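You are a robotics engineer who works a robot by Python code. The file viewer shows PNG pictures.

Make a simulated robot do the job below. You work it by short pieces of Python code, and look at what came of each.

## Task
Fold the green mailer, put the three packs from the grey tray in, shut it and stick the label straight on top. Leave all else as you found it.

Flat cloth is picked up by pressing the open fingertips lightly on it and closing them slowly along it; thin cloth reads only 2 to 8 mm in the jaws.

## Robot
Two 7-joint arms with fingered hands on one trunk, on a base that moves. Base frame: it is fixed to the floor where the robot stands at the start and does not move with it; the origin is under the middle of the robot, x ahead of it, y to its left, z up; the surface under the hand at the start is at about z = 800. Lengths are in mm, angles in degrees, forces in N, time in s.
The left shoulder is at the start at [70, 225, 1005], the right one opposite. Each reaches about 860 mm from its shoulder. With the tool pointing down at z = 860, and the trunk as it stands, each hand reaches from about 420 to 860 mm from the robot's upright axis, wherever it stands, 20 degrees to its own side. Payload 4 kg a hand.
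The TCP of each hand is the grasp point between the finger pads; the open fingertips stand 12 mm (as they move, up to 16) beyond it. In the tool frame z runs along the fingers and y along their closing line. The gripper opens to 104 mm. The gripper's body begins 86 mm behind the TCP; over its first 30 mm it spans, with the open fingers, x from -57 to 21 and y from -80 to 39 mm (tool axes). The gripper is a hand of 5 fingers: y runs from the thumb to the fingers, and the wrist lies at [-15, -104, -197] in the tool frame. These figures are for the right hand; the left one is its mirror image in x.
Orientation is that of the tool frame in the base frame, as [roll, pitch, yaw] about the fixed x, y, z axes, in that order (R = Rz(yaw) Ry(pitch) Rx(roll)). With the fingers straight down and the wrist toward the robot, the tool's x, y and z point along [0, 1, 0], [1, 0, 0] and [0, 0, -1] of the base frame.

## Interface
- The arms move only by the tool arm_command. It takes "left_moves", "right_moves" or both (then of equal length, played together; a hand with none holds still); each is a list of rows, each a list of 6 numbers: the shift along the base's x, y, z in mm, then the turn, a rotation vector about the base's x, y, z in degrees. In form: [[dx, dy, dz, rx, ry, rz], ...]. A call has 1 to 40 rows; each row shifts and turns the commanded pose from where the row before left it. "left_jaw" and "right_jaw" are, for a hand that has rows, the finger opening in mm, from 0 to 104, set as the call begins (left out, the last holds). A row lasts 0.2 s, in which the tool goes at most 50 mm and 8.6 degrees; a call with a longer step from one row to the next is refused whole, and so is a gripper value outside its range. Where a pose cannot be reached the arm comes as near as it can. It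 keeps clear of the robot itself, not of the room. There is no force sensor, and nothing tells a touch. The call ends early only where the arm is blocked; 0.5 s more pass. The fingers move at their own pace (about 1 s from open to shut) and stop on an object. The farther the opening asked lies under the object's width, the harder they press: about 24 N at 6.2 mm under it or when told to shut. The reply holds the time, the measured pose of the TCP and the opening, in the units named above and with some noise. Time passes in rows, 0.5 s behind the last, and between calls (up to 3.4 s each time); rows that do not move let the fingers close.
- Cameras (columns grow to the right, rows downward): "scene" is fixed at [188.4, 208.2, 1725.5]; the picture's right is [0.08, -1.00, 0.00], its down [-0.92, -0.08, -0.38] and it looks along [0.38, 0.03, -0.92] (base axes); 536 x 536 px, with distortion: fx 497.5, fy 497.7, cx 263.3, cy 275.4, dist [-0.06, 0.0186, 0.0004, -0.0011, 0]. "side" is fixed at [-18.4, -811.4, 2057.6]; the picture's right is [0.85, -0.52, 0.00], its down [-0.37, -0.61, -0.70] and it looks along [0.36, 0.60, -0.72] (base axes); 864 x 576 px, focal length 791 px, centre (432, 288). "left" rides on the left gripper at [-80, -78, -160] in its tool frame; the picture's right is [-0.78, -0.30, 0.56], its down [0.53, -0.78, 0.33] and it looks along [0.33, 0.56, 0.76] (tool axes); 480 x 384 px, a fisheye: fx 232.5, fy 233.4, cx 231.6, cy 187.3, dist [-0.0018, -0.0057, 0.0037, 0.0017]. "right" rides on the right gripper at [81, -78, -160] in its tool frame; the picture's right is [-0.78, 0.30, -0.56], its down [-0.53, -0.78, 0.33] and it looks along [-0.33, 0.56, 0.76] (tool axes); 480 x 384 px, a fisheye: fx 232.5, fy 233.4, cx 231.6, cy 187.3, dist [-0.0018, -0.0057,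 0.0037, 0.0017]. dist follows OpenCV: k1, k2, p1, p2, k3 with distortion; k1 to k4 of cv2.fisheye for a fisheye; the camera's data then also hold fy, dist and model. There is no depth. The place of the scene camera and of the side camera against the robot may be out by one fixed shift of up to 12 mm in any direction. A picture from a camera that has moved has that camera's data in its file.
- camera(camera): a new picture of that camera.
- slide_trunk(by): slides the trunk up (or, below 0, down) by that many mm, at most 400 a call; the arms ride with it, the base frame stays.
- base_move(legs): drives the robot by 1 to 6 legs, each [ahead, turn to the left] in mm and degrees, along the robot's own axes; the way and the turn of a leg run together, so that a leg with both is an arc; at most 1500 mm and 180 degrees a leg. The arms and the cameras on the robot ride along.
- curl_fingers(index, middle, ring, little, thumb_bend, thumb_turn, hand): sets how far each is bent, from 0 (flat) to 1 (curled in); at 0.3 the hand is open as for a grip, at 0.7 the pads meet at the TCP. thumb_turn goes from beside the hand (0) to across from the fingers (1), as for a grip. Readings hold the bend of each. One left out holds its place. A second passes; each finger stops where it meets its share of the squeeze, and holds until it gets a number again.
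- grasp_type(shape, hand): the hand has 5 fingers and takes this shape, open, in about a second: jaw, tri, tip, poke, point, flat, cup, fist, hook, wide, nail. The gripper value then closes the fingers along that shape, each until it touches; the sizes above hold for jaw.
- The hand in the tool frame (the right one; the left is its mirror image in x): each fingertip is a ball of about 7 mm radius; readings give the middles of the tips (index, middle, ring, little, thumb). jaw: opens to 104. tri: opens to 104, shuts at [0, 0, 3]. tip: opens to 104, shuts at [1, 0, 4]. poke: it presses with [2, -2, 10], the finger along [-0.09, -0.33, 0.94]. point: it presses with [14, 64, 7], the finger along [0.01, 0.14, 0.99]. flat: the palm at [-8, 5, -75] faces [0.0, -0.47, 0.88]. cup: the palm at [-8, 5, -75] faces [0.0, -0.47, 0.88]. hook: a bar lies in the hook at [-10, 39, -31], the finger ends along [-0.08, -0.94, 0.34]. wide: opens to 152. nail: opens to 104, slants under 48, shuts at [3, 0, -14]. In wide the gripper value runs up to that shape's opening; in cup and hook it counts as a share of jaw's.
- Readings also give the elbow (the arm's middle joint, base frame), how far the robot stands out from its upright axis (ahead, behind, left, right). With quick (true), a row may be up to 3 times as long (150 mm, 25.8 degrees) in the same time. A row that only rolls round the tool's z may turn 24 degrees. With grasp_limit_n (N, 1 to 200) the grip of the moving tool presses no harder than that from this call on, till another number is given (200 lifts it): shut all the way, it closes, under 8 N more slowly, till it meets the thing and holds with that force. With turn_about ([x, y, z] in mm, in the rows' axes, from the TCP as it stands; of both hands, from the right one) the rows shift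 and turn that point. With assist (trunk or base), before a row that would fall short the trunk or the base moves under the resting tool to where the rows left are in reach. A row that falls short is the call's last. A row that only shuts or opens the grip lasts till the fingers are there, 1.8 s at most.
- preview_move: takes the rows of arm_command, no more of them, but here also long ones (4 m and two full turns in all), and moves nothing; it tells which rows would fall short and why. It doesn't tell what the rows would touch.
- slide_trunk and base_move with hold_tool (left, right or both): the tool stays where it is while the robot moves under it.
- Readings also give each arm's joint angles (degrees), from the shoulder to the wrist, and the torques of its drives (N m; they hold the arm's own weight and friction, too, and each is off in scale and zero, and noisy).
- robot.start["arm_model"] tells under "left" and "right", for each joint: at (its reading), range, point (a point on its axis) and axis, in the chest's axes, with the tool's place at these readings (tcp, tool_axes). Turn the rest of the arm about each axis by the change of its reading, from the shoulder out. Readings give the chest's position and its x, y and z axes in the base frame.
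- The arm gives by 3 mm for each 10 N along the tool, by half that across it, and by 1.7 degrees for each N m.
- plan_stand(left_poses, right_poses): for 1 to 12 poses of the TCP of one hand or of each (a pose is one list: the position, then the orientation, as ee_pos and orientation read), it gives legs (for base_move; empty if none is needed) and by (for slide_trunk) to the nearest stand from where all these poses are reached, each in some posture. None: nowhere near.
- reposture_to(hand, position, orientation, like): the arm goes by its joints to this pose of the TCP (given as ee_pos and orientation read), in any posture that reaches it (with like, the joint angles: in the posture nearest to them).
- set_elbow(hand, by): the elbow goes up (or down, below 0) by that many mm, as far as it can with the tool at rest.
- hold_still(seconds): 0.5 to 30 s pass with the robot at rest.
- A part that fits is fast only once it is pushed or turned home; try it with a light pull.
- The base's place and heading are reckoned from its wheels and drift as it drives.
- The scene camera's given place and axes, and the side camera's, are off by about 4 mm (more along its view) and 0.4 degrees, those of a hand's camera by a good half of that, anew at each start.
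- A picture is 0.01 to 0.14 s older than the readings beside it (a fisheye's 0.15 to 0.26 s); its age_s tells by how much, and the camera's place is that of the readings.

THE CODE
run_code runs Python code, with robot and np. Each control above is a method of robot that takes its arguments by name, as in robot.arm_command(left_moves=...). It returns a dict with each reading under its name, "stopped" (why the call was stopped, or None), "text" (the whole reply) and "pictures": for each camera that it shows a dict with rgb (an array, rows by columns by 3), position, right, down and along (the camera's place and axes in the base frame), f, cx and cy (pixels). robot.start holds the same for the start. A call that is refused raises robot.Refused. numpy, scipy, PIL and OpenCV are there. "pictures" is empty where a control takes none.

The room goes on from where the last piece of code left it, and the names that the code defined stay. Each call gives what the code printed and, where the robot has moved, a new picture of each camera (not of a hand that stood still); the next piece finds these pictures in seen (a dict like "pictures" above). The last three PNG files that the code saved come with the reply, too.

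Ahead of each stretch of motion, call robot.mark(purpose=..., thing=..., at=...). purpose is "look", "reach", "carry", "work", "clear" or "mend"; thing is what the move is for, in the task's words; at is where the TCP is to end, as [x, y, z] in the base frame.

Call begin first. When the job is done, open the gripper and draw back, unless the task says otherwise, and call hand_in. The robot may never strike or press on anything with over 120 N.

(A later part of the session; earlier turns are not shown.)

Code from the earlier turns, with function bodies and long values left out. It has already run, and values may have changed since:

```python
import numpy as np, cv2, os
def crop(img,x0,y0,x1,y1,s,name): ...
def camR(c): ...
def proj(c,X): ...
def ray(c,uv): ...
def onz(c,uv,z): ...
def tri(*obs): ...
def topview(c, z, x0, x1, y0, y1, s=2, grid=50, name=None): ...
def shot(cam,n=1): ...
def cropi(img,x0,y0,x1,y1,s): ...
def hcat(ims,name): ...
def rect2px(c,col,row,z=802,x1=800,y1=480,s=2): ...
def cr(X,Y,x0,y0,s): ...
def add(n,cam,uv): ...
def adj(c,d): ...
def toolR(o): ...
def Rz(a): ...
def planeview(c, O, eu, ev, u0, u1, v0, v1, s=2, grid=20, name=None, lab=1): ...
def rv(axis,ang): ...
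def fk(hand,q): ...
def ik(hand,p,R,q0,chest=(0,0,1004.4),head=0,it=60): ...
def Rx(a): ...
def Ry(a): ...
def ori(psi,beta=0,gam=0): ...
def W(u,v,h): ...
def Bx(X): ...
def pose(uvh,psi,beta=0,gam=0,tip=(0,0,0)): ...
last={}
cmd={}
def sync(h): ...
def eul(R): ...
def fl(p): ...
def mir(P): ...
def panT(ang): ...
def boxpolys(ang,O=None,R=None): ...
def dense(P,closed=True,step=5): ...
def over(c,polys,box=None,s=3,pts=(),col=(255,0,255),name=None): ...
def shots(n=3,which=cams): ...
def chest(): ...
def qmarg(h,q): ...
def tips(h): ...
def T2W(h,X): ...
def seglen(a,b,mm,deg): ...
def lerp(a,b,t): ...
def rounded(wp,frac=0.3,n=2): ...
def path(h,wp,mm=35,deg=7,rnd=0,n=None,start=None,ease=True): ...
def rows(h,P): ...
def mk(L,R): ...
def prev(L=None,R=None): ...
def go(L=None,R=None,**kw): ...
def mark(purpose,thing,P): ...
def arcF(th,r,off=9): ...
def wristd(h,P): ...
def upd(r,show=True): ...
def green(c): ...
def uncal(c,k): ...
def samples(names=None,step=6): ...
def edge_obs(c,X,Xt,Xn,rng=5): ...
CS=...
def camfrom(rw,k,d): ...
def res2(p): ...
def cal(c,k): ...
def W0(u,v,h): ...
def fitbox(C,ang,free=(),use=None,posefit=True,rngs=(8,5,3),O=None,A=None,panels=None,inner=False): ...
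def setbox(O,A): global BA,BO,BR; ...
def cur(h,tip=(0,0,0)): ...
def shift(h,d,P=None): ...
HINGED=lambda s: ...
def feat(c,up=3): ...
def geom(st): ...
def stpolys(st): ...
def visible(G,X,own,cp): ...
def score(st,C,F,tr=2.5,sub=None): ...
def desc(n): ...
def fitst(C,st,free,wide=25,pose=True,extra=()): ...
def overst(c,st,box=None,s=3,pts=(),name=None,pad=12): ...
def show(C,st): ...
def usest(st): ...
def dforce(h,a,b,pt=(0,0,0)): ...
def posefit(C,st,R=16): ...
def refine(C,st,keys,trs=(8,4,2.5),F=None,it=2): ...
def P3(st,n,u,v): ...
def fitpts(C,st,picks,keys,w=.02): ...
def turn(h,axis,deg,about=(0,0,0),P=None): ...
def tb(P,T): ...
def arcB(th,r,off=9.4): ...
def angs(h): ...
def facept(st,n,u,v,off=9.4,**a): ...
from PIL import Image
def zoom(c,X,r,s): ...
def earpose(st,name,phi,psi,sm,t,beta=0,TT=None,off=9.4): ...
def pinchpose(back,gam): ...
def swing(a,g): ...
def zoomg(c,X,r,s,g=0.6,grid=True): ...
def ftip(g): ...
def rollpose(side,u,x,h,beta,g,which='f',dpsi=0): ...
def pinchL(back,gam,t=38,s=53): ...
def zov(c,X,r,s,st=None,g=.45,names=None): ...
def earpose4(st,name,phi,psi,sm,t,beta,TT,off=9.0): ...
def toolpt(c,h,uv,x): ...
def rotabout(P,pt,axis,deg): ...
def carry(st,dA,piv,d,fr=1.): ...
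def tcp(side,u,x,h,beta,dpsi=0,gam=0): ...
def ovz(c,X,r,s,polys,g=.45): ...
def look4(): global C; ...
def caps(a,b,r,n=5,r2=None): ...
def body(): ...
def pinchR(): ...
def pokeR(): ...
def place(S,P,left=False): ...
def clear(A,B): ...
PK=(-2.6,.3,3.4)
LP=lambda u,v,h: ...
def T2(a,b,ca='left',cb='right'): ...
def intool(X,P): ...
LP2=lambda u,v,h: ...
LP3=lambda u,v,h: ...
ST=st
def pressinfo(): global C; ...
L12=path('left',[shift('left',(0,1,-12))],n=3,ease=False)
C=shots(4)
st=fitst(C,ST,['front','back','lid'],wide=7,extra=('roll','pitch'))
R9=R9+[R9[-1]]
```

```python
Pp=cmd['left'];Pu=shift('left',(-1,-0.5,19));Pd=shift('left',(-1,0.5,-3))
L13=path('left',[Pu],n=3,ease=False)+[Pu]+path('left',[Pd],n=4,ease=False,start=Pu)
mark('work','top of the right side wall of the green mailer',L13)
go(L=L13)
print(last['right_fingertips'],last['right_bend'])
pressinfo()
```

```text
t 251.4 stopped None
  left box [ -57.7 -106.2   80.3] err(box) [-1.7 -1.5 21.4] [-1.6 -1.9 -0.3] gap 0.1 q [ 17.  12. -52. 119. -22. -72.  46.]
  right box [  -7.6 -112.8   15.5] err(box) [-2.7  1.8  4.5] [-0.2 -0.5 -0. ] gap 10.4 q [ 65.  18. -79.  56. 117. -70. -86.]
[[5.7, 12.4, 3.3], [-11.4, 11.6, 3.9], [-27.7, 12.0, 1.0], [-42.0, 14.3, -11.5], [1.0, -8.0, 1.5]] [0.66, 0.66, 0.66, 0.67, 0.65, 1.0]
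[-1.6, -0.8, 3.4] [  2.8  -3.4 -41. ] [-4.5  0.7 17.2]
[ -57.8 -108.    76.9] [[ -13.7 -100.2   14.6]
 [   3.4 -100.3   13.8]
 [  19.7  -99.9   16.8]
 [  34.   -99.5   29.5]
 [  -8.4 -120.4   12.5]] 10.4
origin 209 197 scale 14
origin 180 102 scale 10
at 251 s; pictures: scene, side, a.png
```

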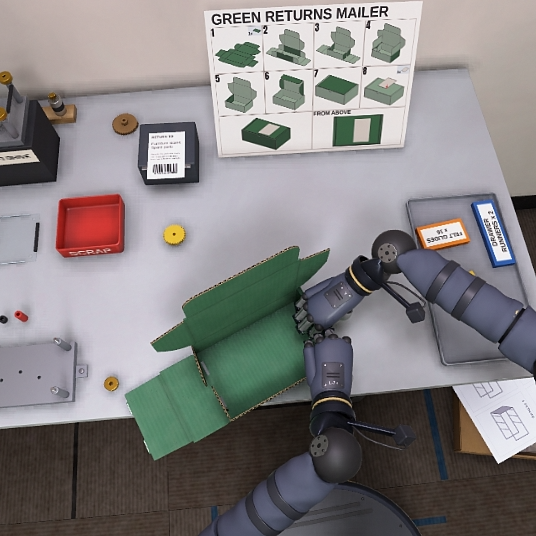

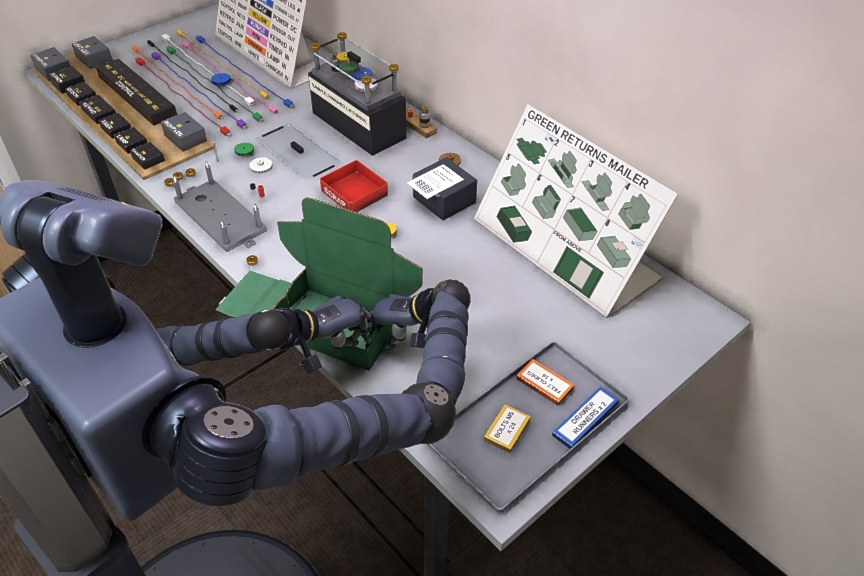

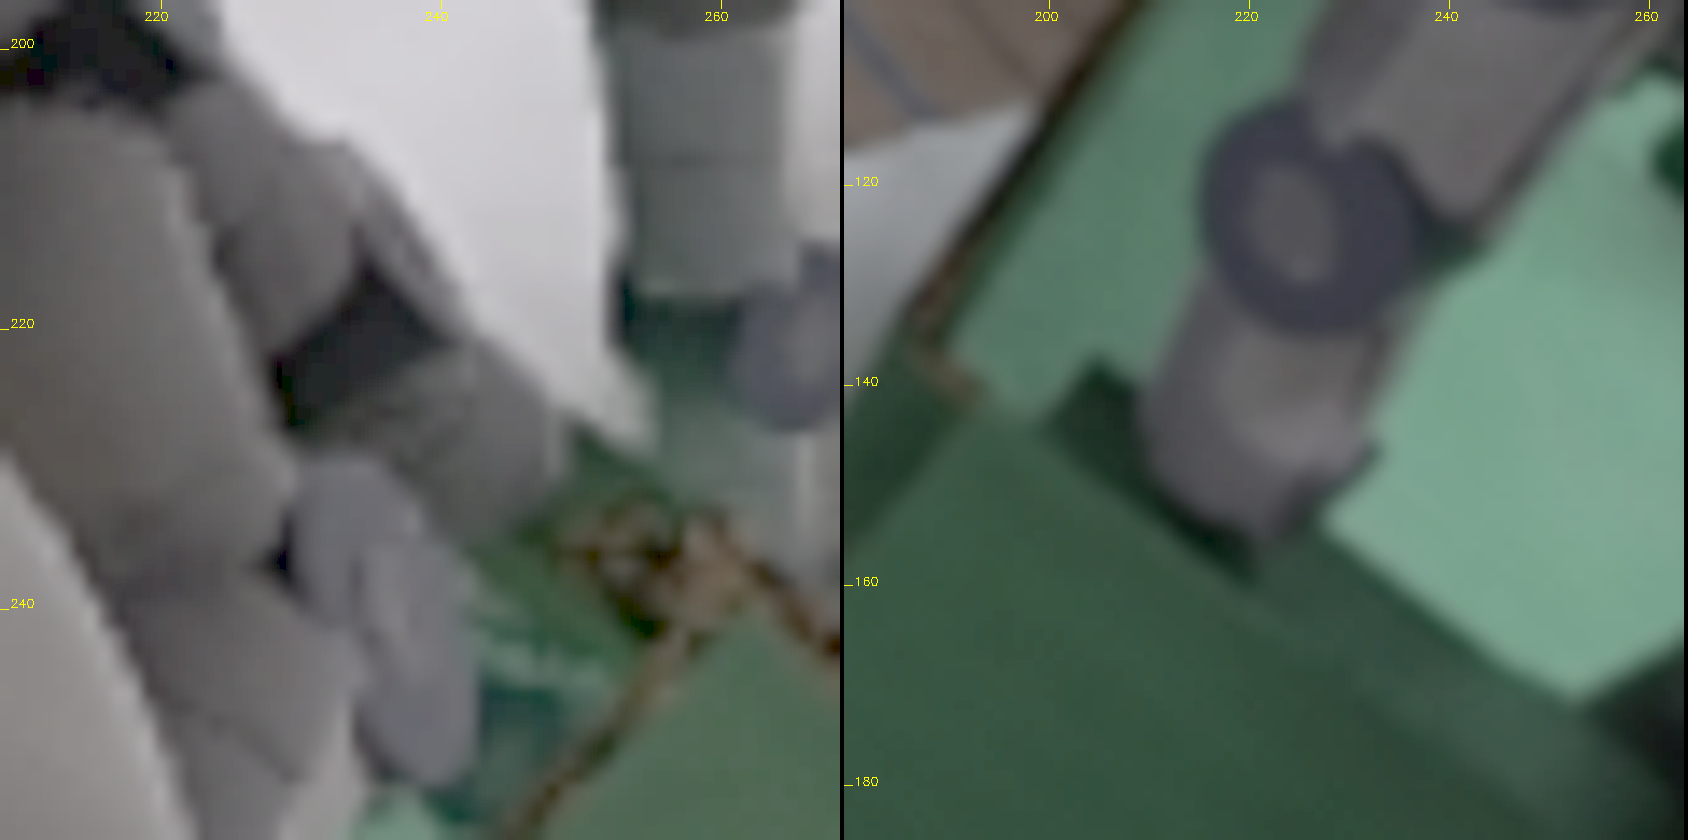

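```python
Pu=shift('left',(0,0,18));Pv=shift('left',(-4,2,45))
L14=[cmd['left']]*2+path('left',[Pu],n=3,ease=False)+path('left',[Pv],n=3,ease=False,start=Pu)
R10=[shift('right',(0,2,4))]*len(L14)
mark('work','right side wall of the green mailer',R10)
go(L=L14,R=R10,right_jaw=22)
print(last['right_fingertips'],last['right_bend'])
pressinfo()
C=shots(4)
hcat([ovz(C['scene'],W(-20,-106,40),36,12,[]),ovz(C['left'],W(-20,-106,40),44,10,[])],'b.png')
```

```text
t 254.2 stopped None
  left box [ -60.6 -101.9  101.8] err(box) [-0.6  0.8 -2.1] [ 0.  -0.4 -0. ] gap 0.1 q [ 19.  10. -50. 123. -19. -79.  42.]
  right box [  -7.7 -112.5   15.7] err(box) [-2.8  0.1  0.7] [-0.1 -0.1 -0.1] gap 21.2 q [ 65.  18. -79.  58. 117. -70. -85.]
[[5.9, 16.7, 2.8], [-11.9, 16.9, 4.2], [-26.9, 15.0, -0.2], [-43.0, 13.2, -12.4], [-1.4, -16.3, 2.2]] [0.63, 0.63, 0.64, 0.66, 0.62, 1.0]
[-2.4, 0.6, 3.0] [ 0.3 -1.2 -0.9] [-1.9  0.7 20.8]
[ -60.2 -104.9   99.4] [[ -14.1  -95.8   16.1]
 [   3.7  -94.8   14.7]
 [  18.8  -97.    18.5]
 [  35.1 -100.5   30.1]
 [  -5.8 -128.1   10.4]] 21.2
origin 224 206 scale 14
origin 178 101 scale 10
origin 283 298 scale 12
origin 212 199 scale 10
at 254 s; pictures: scene, right, left, side, a.png, b.png
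```

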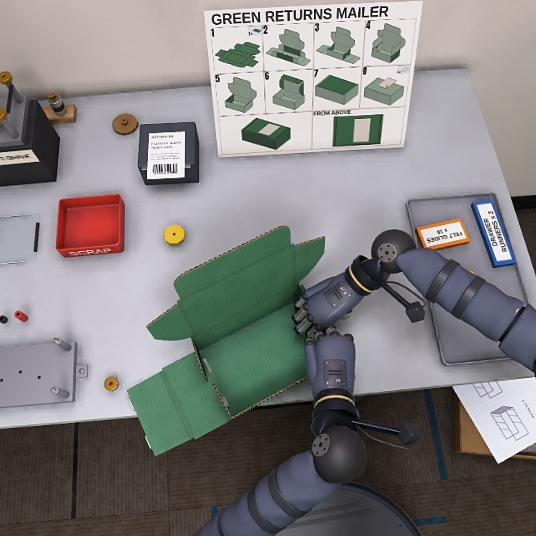

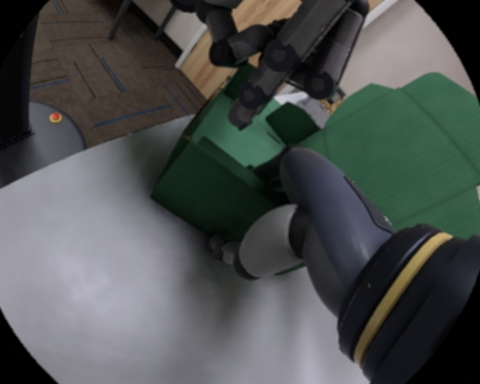

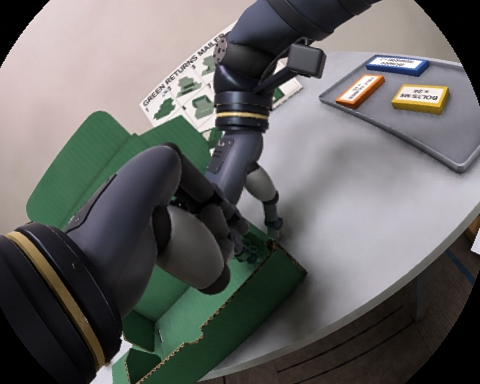

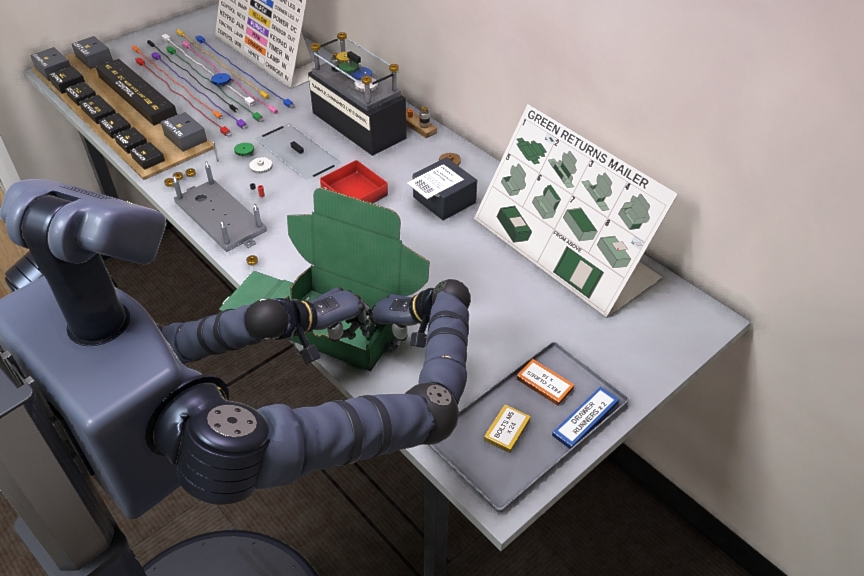

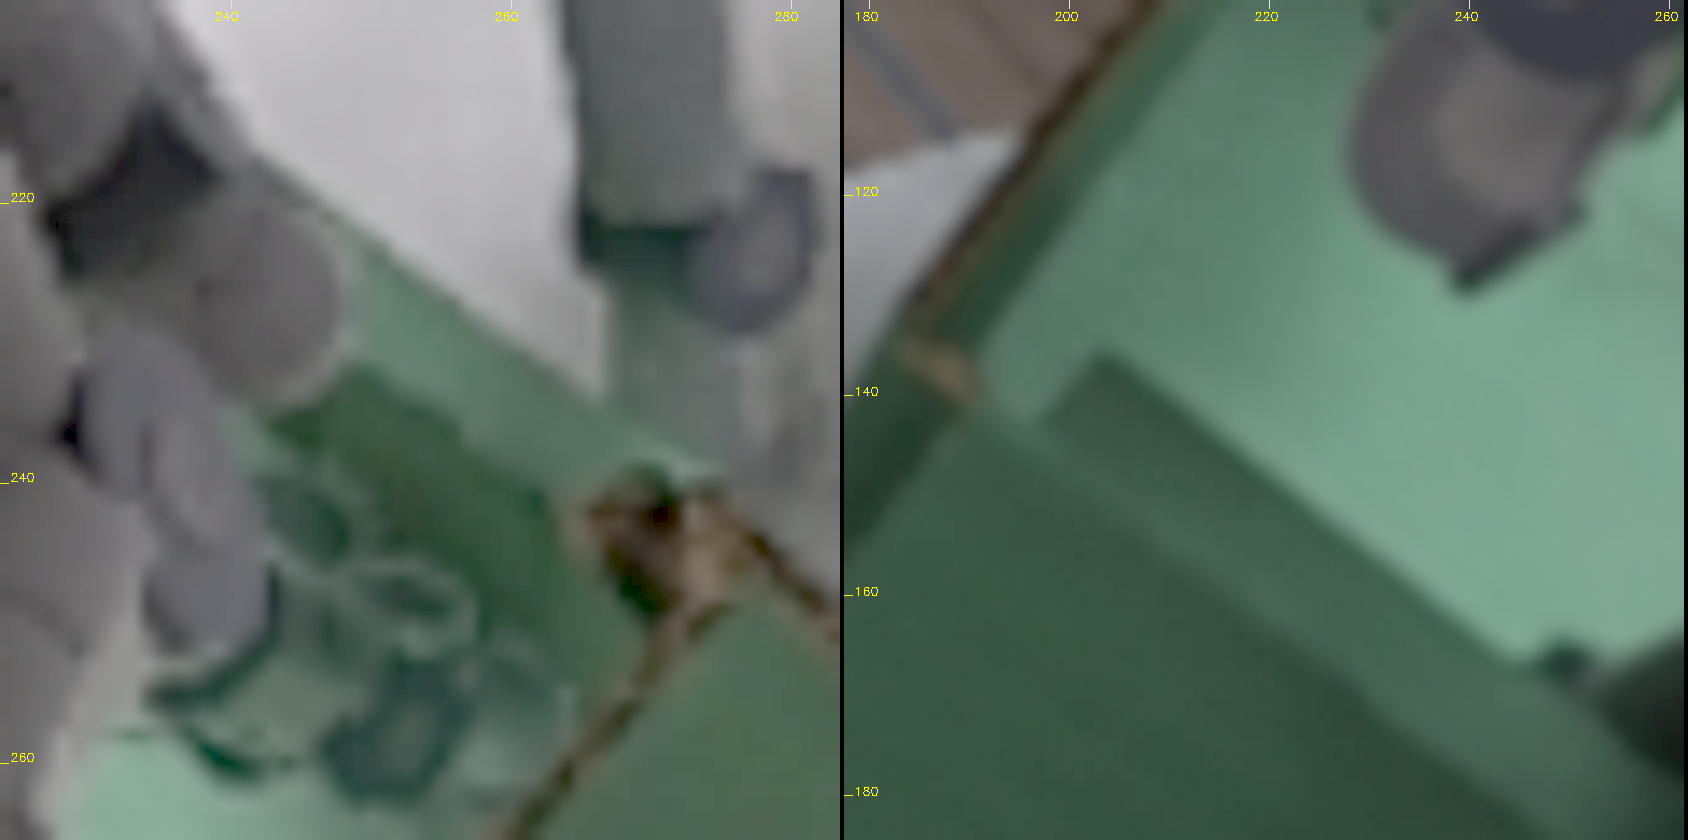

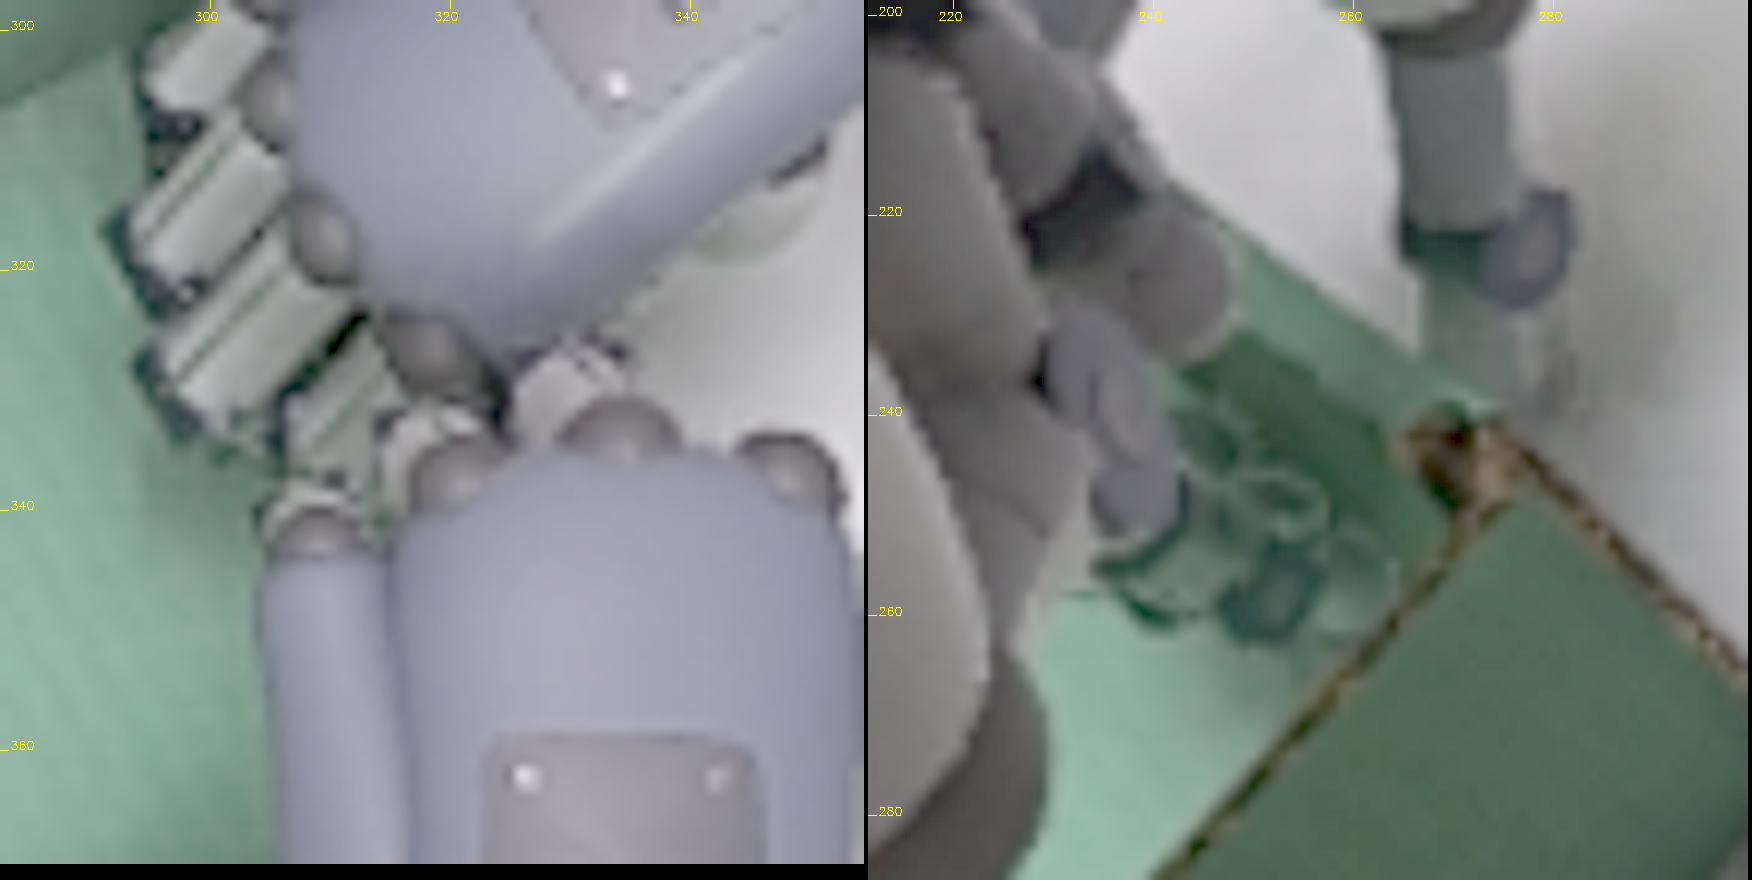

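```python
L15=path('left',[pose((-66,-5,128),-50,28,0,PK)],mm=30,deg=6)
r=prev(L15,None)
if 'short' not in r['text']:
    mark('clear','right side wall of the green mailer',L15)
    go(L=L15)
    C=shots(5)
    st=fitst(C,{**ST,'back':83},['front','back','lid'],wide=7);ST=st;usest(ST)
    look4()
```

```text
PREVIEW: every row is in reach
left fingertips at the last pose, as now bent (base frame): [[339.0, 180.0, 931.0], [316.0, 199.0, 972.0], [314.0, 216.0, 978.0], [314.0, 229.0, 983.0], [315.0, 184.0, 968.0]]
t 255.7 stopped None
  left box [-67.6  -1.5 131.2] err(box) [-2.3  0.4  0.3] [-0.  -0.4 -0.2] gap 0.1 q [ 15.  42. -39. 139.  12. -58.  34.]
  right box [  -6.1 -111.3   15.2] err(box) [-1.2  1.3  0.2] [ 0.  -0.1 -0. ] gap 18.8 q [ 65.  18. -79.  58. 117. -70. -85.]
{'x': 398.9, 'y': 216.3, 'z': 802.4, 'A': 33.1, 'front': 85.3, 'efL': 88.0, 'efR': 90.0, 'pitch': 0.0, 'roll': 0.0, 'back': 83.5, 'lid': -1.0, 'tuck': 2.0, 'outL': 0.0, 'outR': 90.0, 'dustL': 0.0, 'dustR': -2.5, 'ebR': 90.0, 'ebL': 90.0, 'topR': 85.0, 'inR': 95.0} start-frame [-31.1  61.6  -0. ]
origin 265 167 scale 12
origin 150 139 scale 8
origin 287 303 scale 12
origin 338 305 scale 12
at 256 s; pictures: scene, left, side, a.png, b.png
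```

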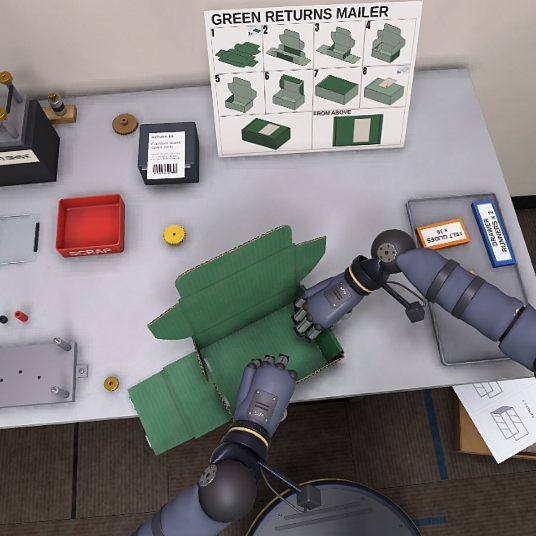

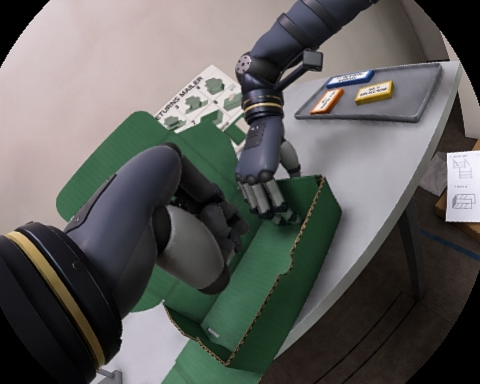

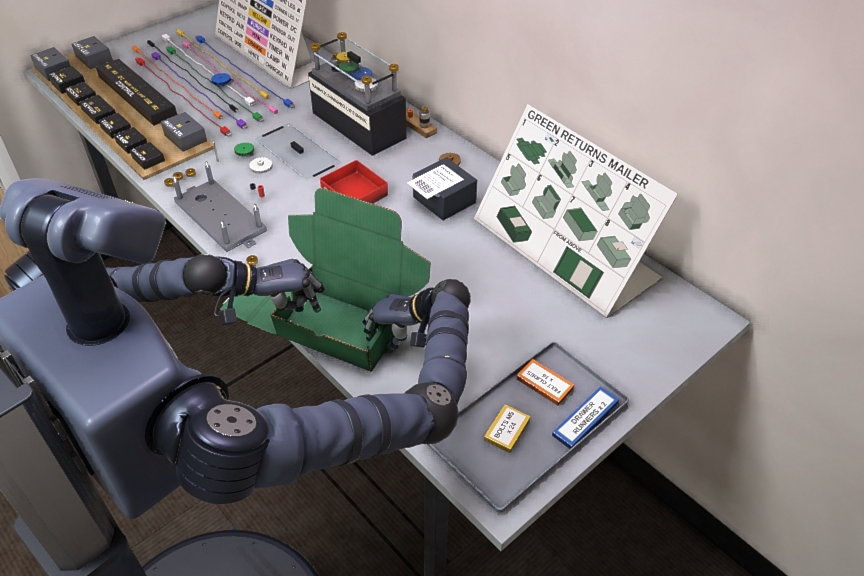

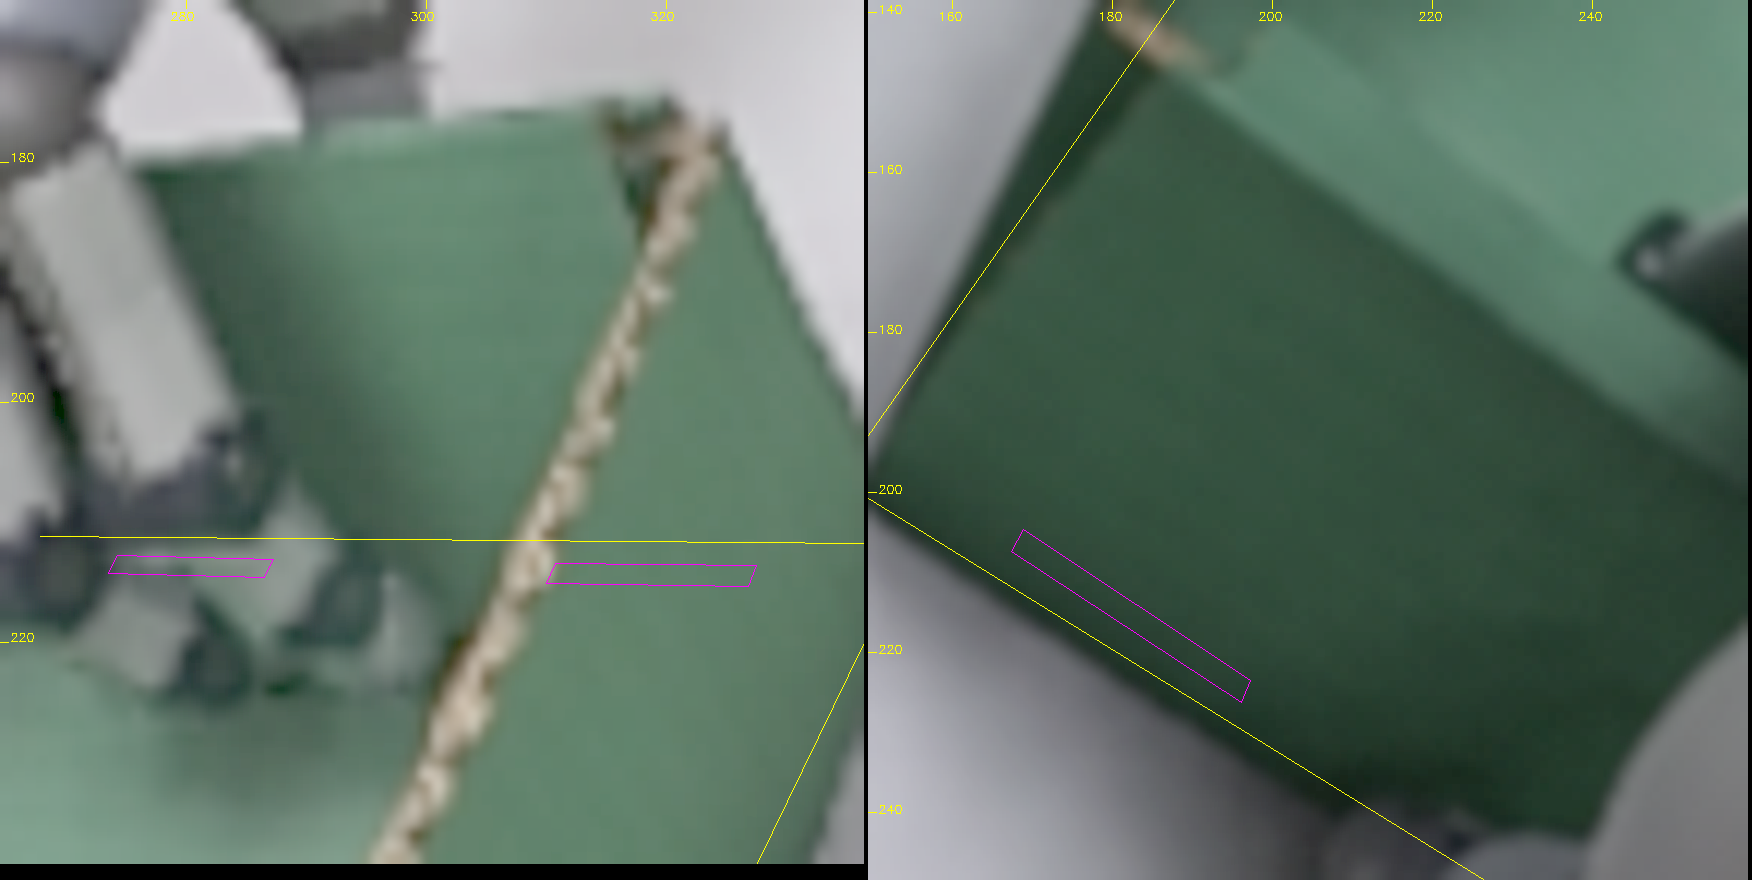

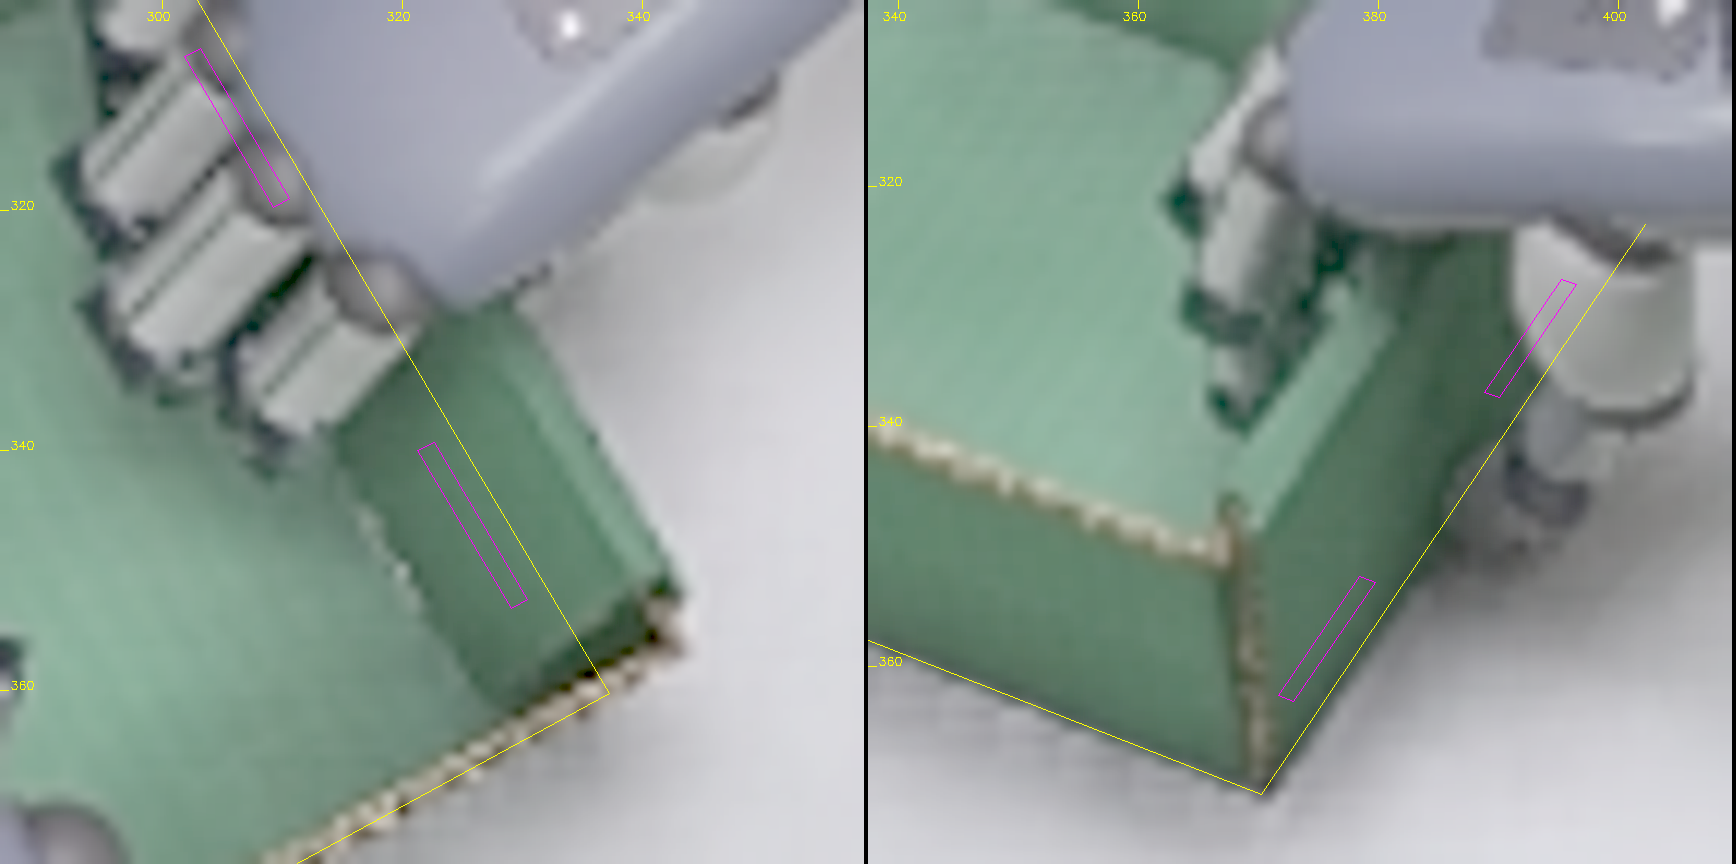

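```python
R11=[cmd['right']]*3
mark('mend','right side wall of the green mailer',R11)
go(R=R11,right_jaw=9,grasp_limit_n=200)
print(last['right_fingertips'],last['right_bend'])
C=shots(6)
st=fitst(C,ST,['front','back','lid'],wide=5);ST=st;usest(ST)
print(np.round([Bx(t) for t in tips('right')],1))
look4();Cpart=C
```

```text
t 257.0 stopped None
  left box [-69.4   4.7 131.1] err(box) [-2.1 -0.   0.2] [-0.  -0.4  0.1] gap 0.1 q [ 15.  41. -39. 139.  12. -58.  34.]
  right box [  -6.  -103.5   14.7] err(box) [-1.3  1.2 -0.3] [ 0.  -0.   0.1] gap 11.6 q [ 65.  18. -79.  58. 117. -70. -85.]
[[5.4, 11.8, 3.2], [-11.3, 10.4, 3.0], [-27.8, 11.1, -1.0], [-42.6, 11.9, -12.4], [0.1, -7.2, 0.7]] [0.67, 0.68, 0.68, 0.69, 0.67, 1.0]
{'x': 399.9, 'y': 226.6, 'z': 802.4, 'A': 29.9, 'front': 88.3, 'efL': 88.0, 'efR': 90.0, 'pitch': 0.0, 'roll': 0.0, 'back': 83.0, 'lid': -1.5, 'tuck': 2.0, 'outL': 0.0, 'outR': 90.0, 'dustL': 0.0, 'dustR': -2.5, 'ebR': 90.0, 'ebL': 90.0, 'topR': 85.0, 'inR': 95.0} start-frame [-27.4  71.3  -0. ]
[[ -13.  -100.6   13.8]
 [   3.7 -100.1   13.6]
 [  20.2  -98.4   17.5]
 [  35.1  -98.1   28.8]
 [  -5.7 -119.    12.6]]
origin 262 172 scale 12
origin 156 128 scale 8
origin 282 305 scale 12
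origin 333 303 scale 12
at 257 s; pictures: scene, right, side, a.png, b.png
```

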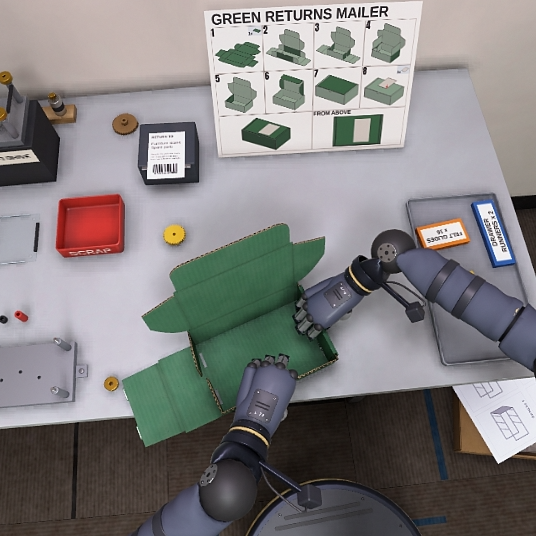

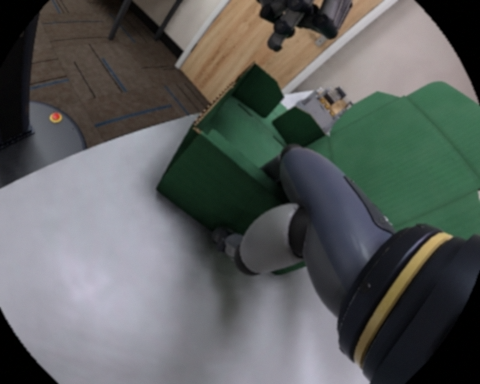

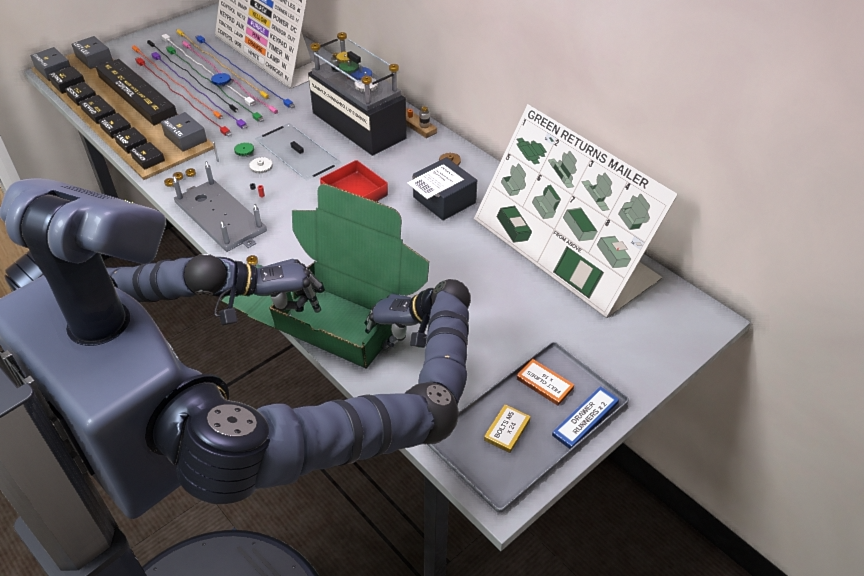

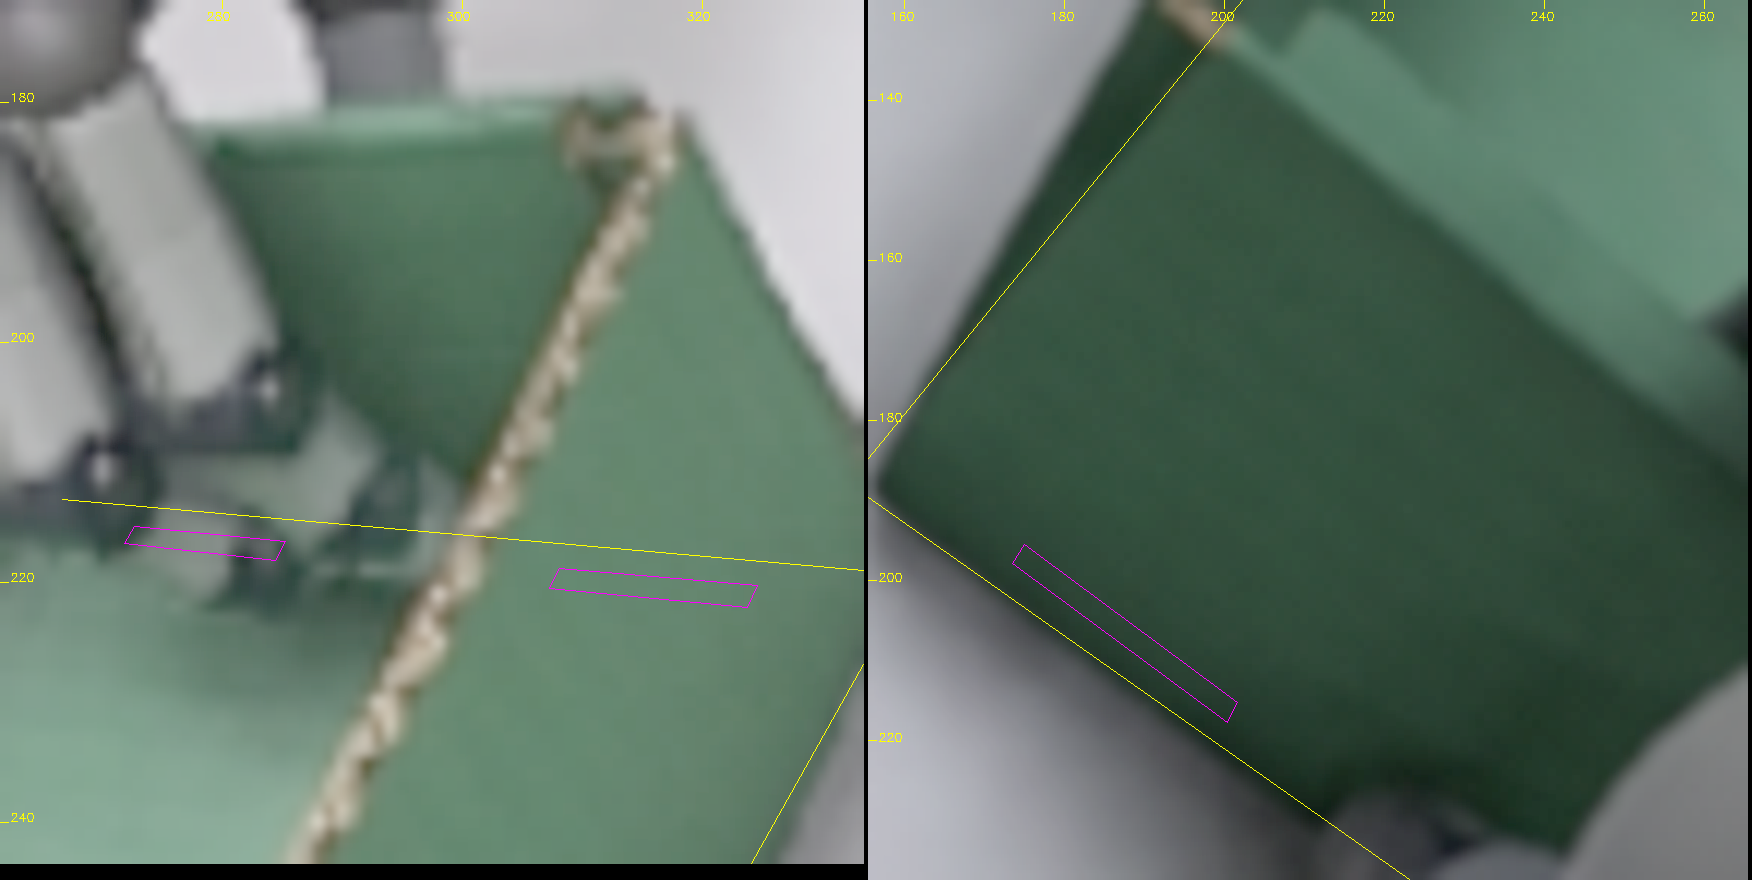

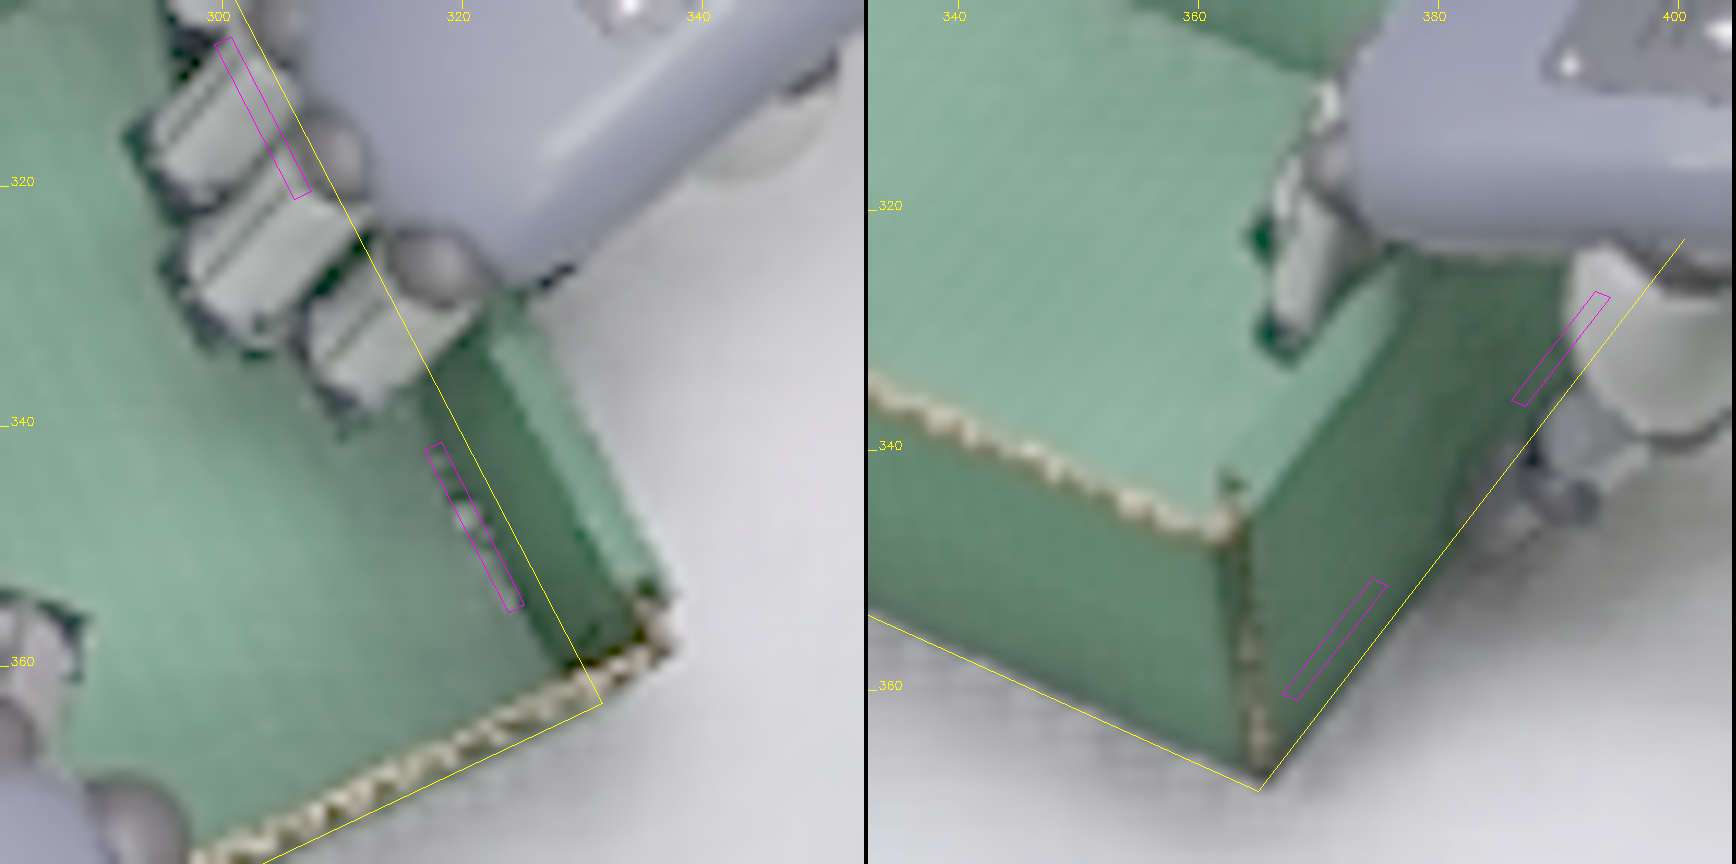

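```python
import matplotlib
matplotlib.use('Agg')
import matplotlib.pyplot as plt
CS=shots(16,['scene'])['scene']
def prof(c,u0,u1,v0,v1,h=1.2,bin=.4):
    # super-resolved profile: bin raw pixels by their v coordinate on plane h
    q=proj(c,np.array([W(u,v,h) for u in (u0,u1) for v in (v0,v1)]));x0,y0=np.floor(q.min(0)).astype(int)-1;x1,y1=np.ceil(q.max(0)).astype(int)+1
    out=[]
    for y in range(y0,y1+1):
        for x in range(x0,x1+1):
            b=Bx(onz(c,(x,y),ST['z']+h))
            if u0<=b[0]<=u1 and min(v0,v1)<=b[1]<=max(v0,v1): out.append(np.r_[b[1],c['rgb'][y,x]])
    return np.array(out)
fig,ax=plt.subplots(2,2,figsize=(16,10))
for a,(u0,u1,v0,v1,t) in zip(ax.ravel(),[(-49,-27,-135,-92,'right slot'),(-62,-54,-135,-92,'right no slot'),(27,49,95,120,'left back slot'),(-49,-27,95,120,'left front slot')]):
    o=prof(CS,u0,u1,v0,v1);a.plot(o[:,0],o[:,1],'r.',o[:,0],o[:,2],'g.');a.set_title(t);a.grid();a.set_xticks(np.arange(int(min(v0,v1)),max(v0,v1),2))
plt.tight_layout();plt.savefig('a.png',dpi=90)
hcat([zoomg(CS,W(-35,-106,20),22,18),zoomg(CS,W(0,106,0),44,9)],'b.png')
```

```text
Traceback (most recent call last):
  File "code141", line 2, in <module>
    import matplotlib
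ModuleNotFoundError: No module named 'matplotlib'
at 257 s; pictures: none, as the robot has not moved
```

```python
CS=shots(16,['scene'])['scene']
def prof(c,u0,u1,v0,v1,h=1.2):
    q=proj(c,np.array([W(u,v,h) for u in (u0,u1) for v in (v0,v1)]));x0,y0=np.floor(q.min(0)).astype(int)-1;x1,y1=np.ceil(q.max(0)).astype(int)+1
    out=[]
    for y in range(y0,y1+1):
        for x in range(x0,x1+1):
            b=Bx(np.ravel(onz(c,(x,y),ST['z']+h)))
            if u0<=b[0]<=u1 and min(v0,v1)<=b[1]<=max(v0,v1): out.append(np.r_[b[1],c['rgb'][y,x]])
    return np.array(out)
def plot(o,v0,v1,t,w=880,hh=440):
    im=np.full((hh,w,3),255,np.uint8);X=lambda v:int((v-v0)/(v1-v0)*(w-1));Y=lambda b:int(hh-20-b/230*(hh-30))
    for v in range(v0,v1+1,2): cv2.line(im,(X(v),0),(X(v),hh),(225,225,225),1);cv2.putText(im,str(abs(v)),(X(v)-12,hh-5),0,.38,(0,0,0),1)
    for r in o: cv2.circle(im,(X(r[0]),Y(r[1])),2,(220,0,0),-1);cv2.circle(im,(X(r[0]),Y(r[2])),2,(0,150,0),-1)
    cv2.putText(im,t,(10,20),0,.6,(0,0,0),1);return im
def profs(c,L,name='a.png'):
    ims=[plot(prof(c,*a[:4]),a[2],a[3],a[4]) for a in L]
    Image.fromarray(np.vstack([np.hstack(ims[i:i+2]) for i in range(0,len(ims),2)])).save(name)
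profs(CS,[(-49,-27,-136,-92,'right slot'),(-62,-54,-136,-92,'right no slot'),(27,49,92,136,'left back slot'),(-49,-27,92,136,'left front slot')])
hcat([zoomg(CS,W(-35,-106,20),22,18),zoomg(CS,W(0,106,0),44,9)],'b.png')
```

```text
origin 299 322 scale 18
origin 166 333 scale 9
at 257 s; pictures: a.png, b.png
```

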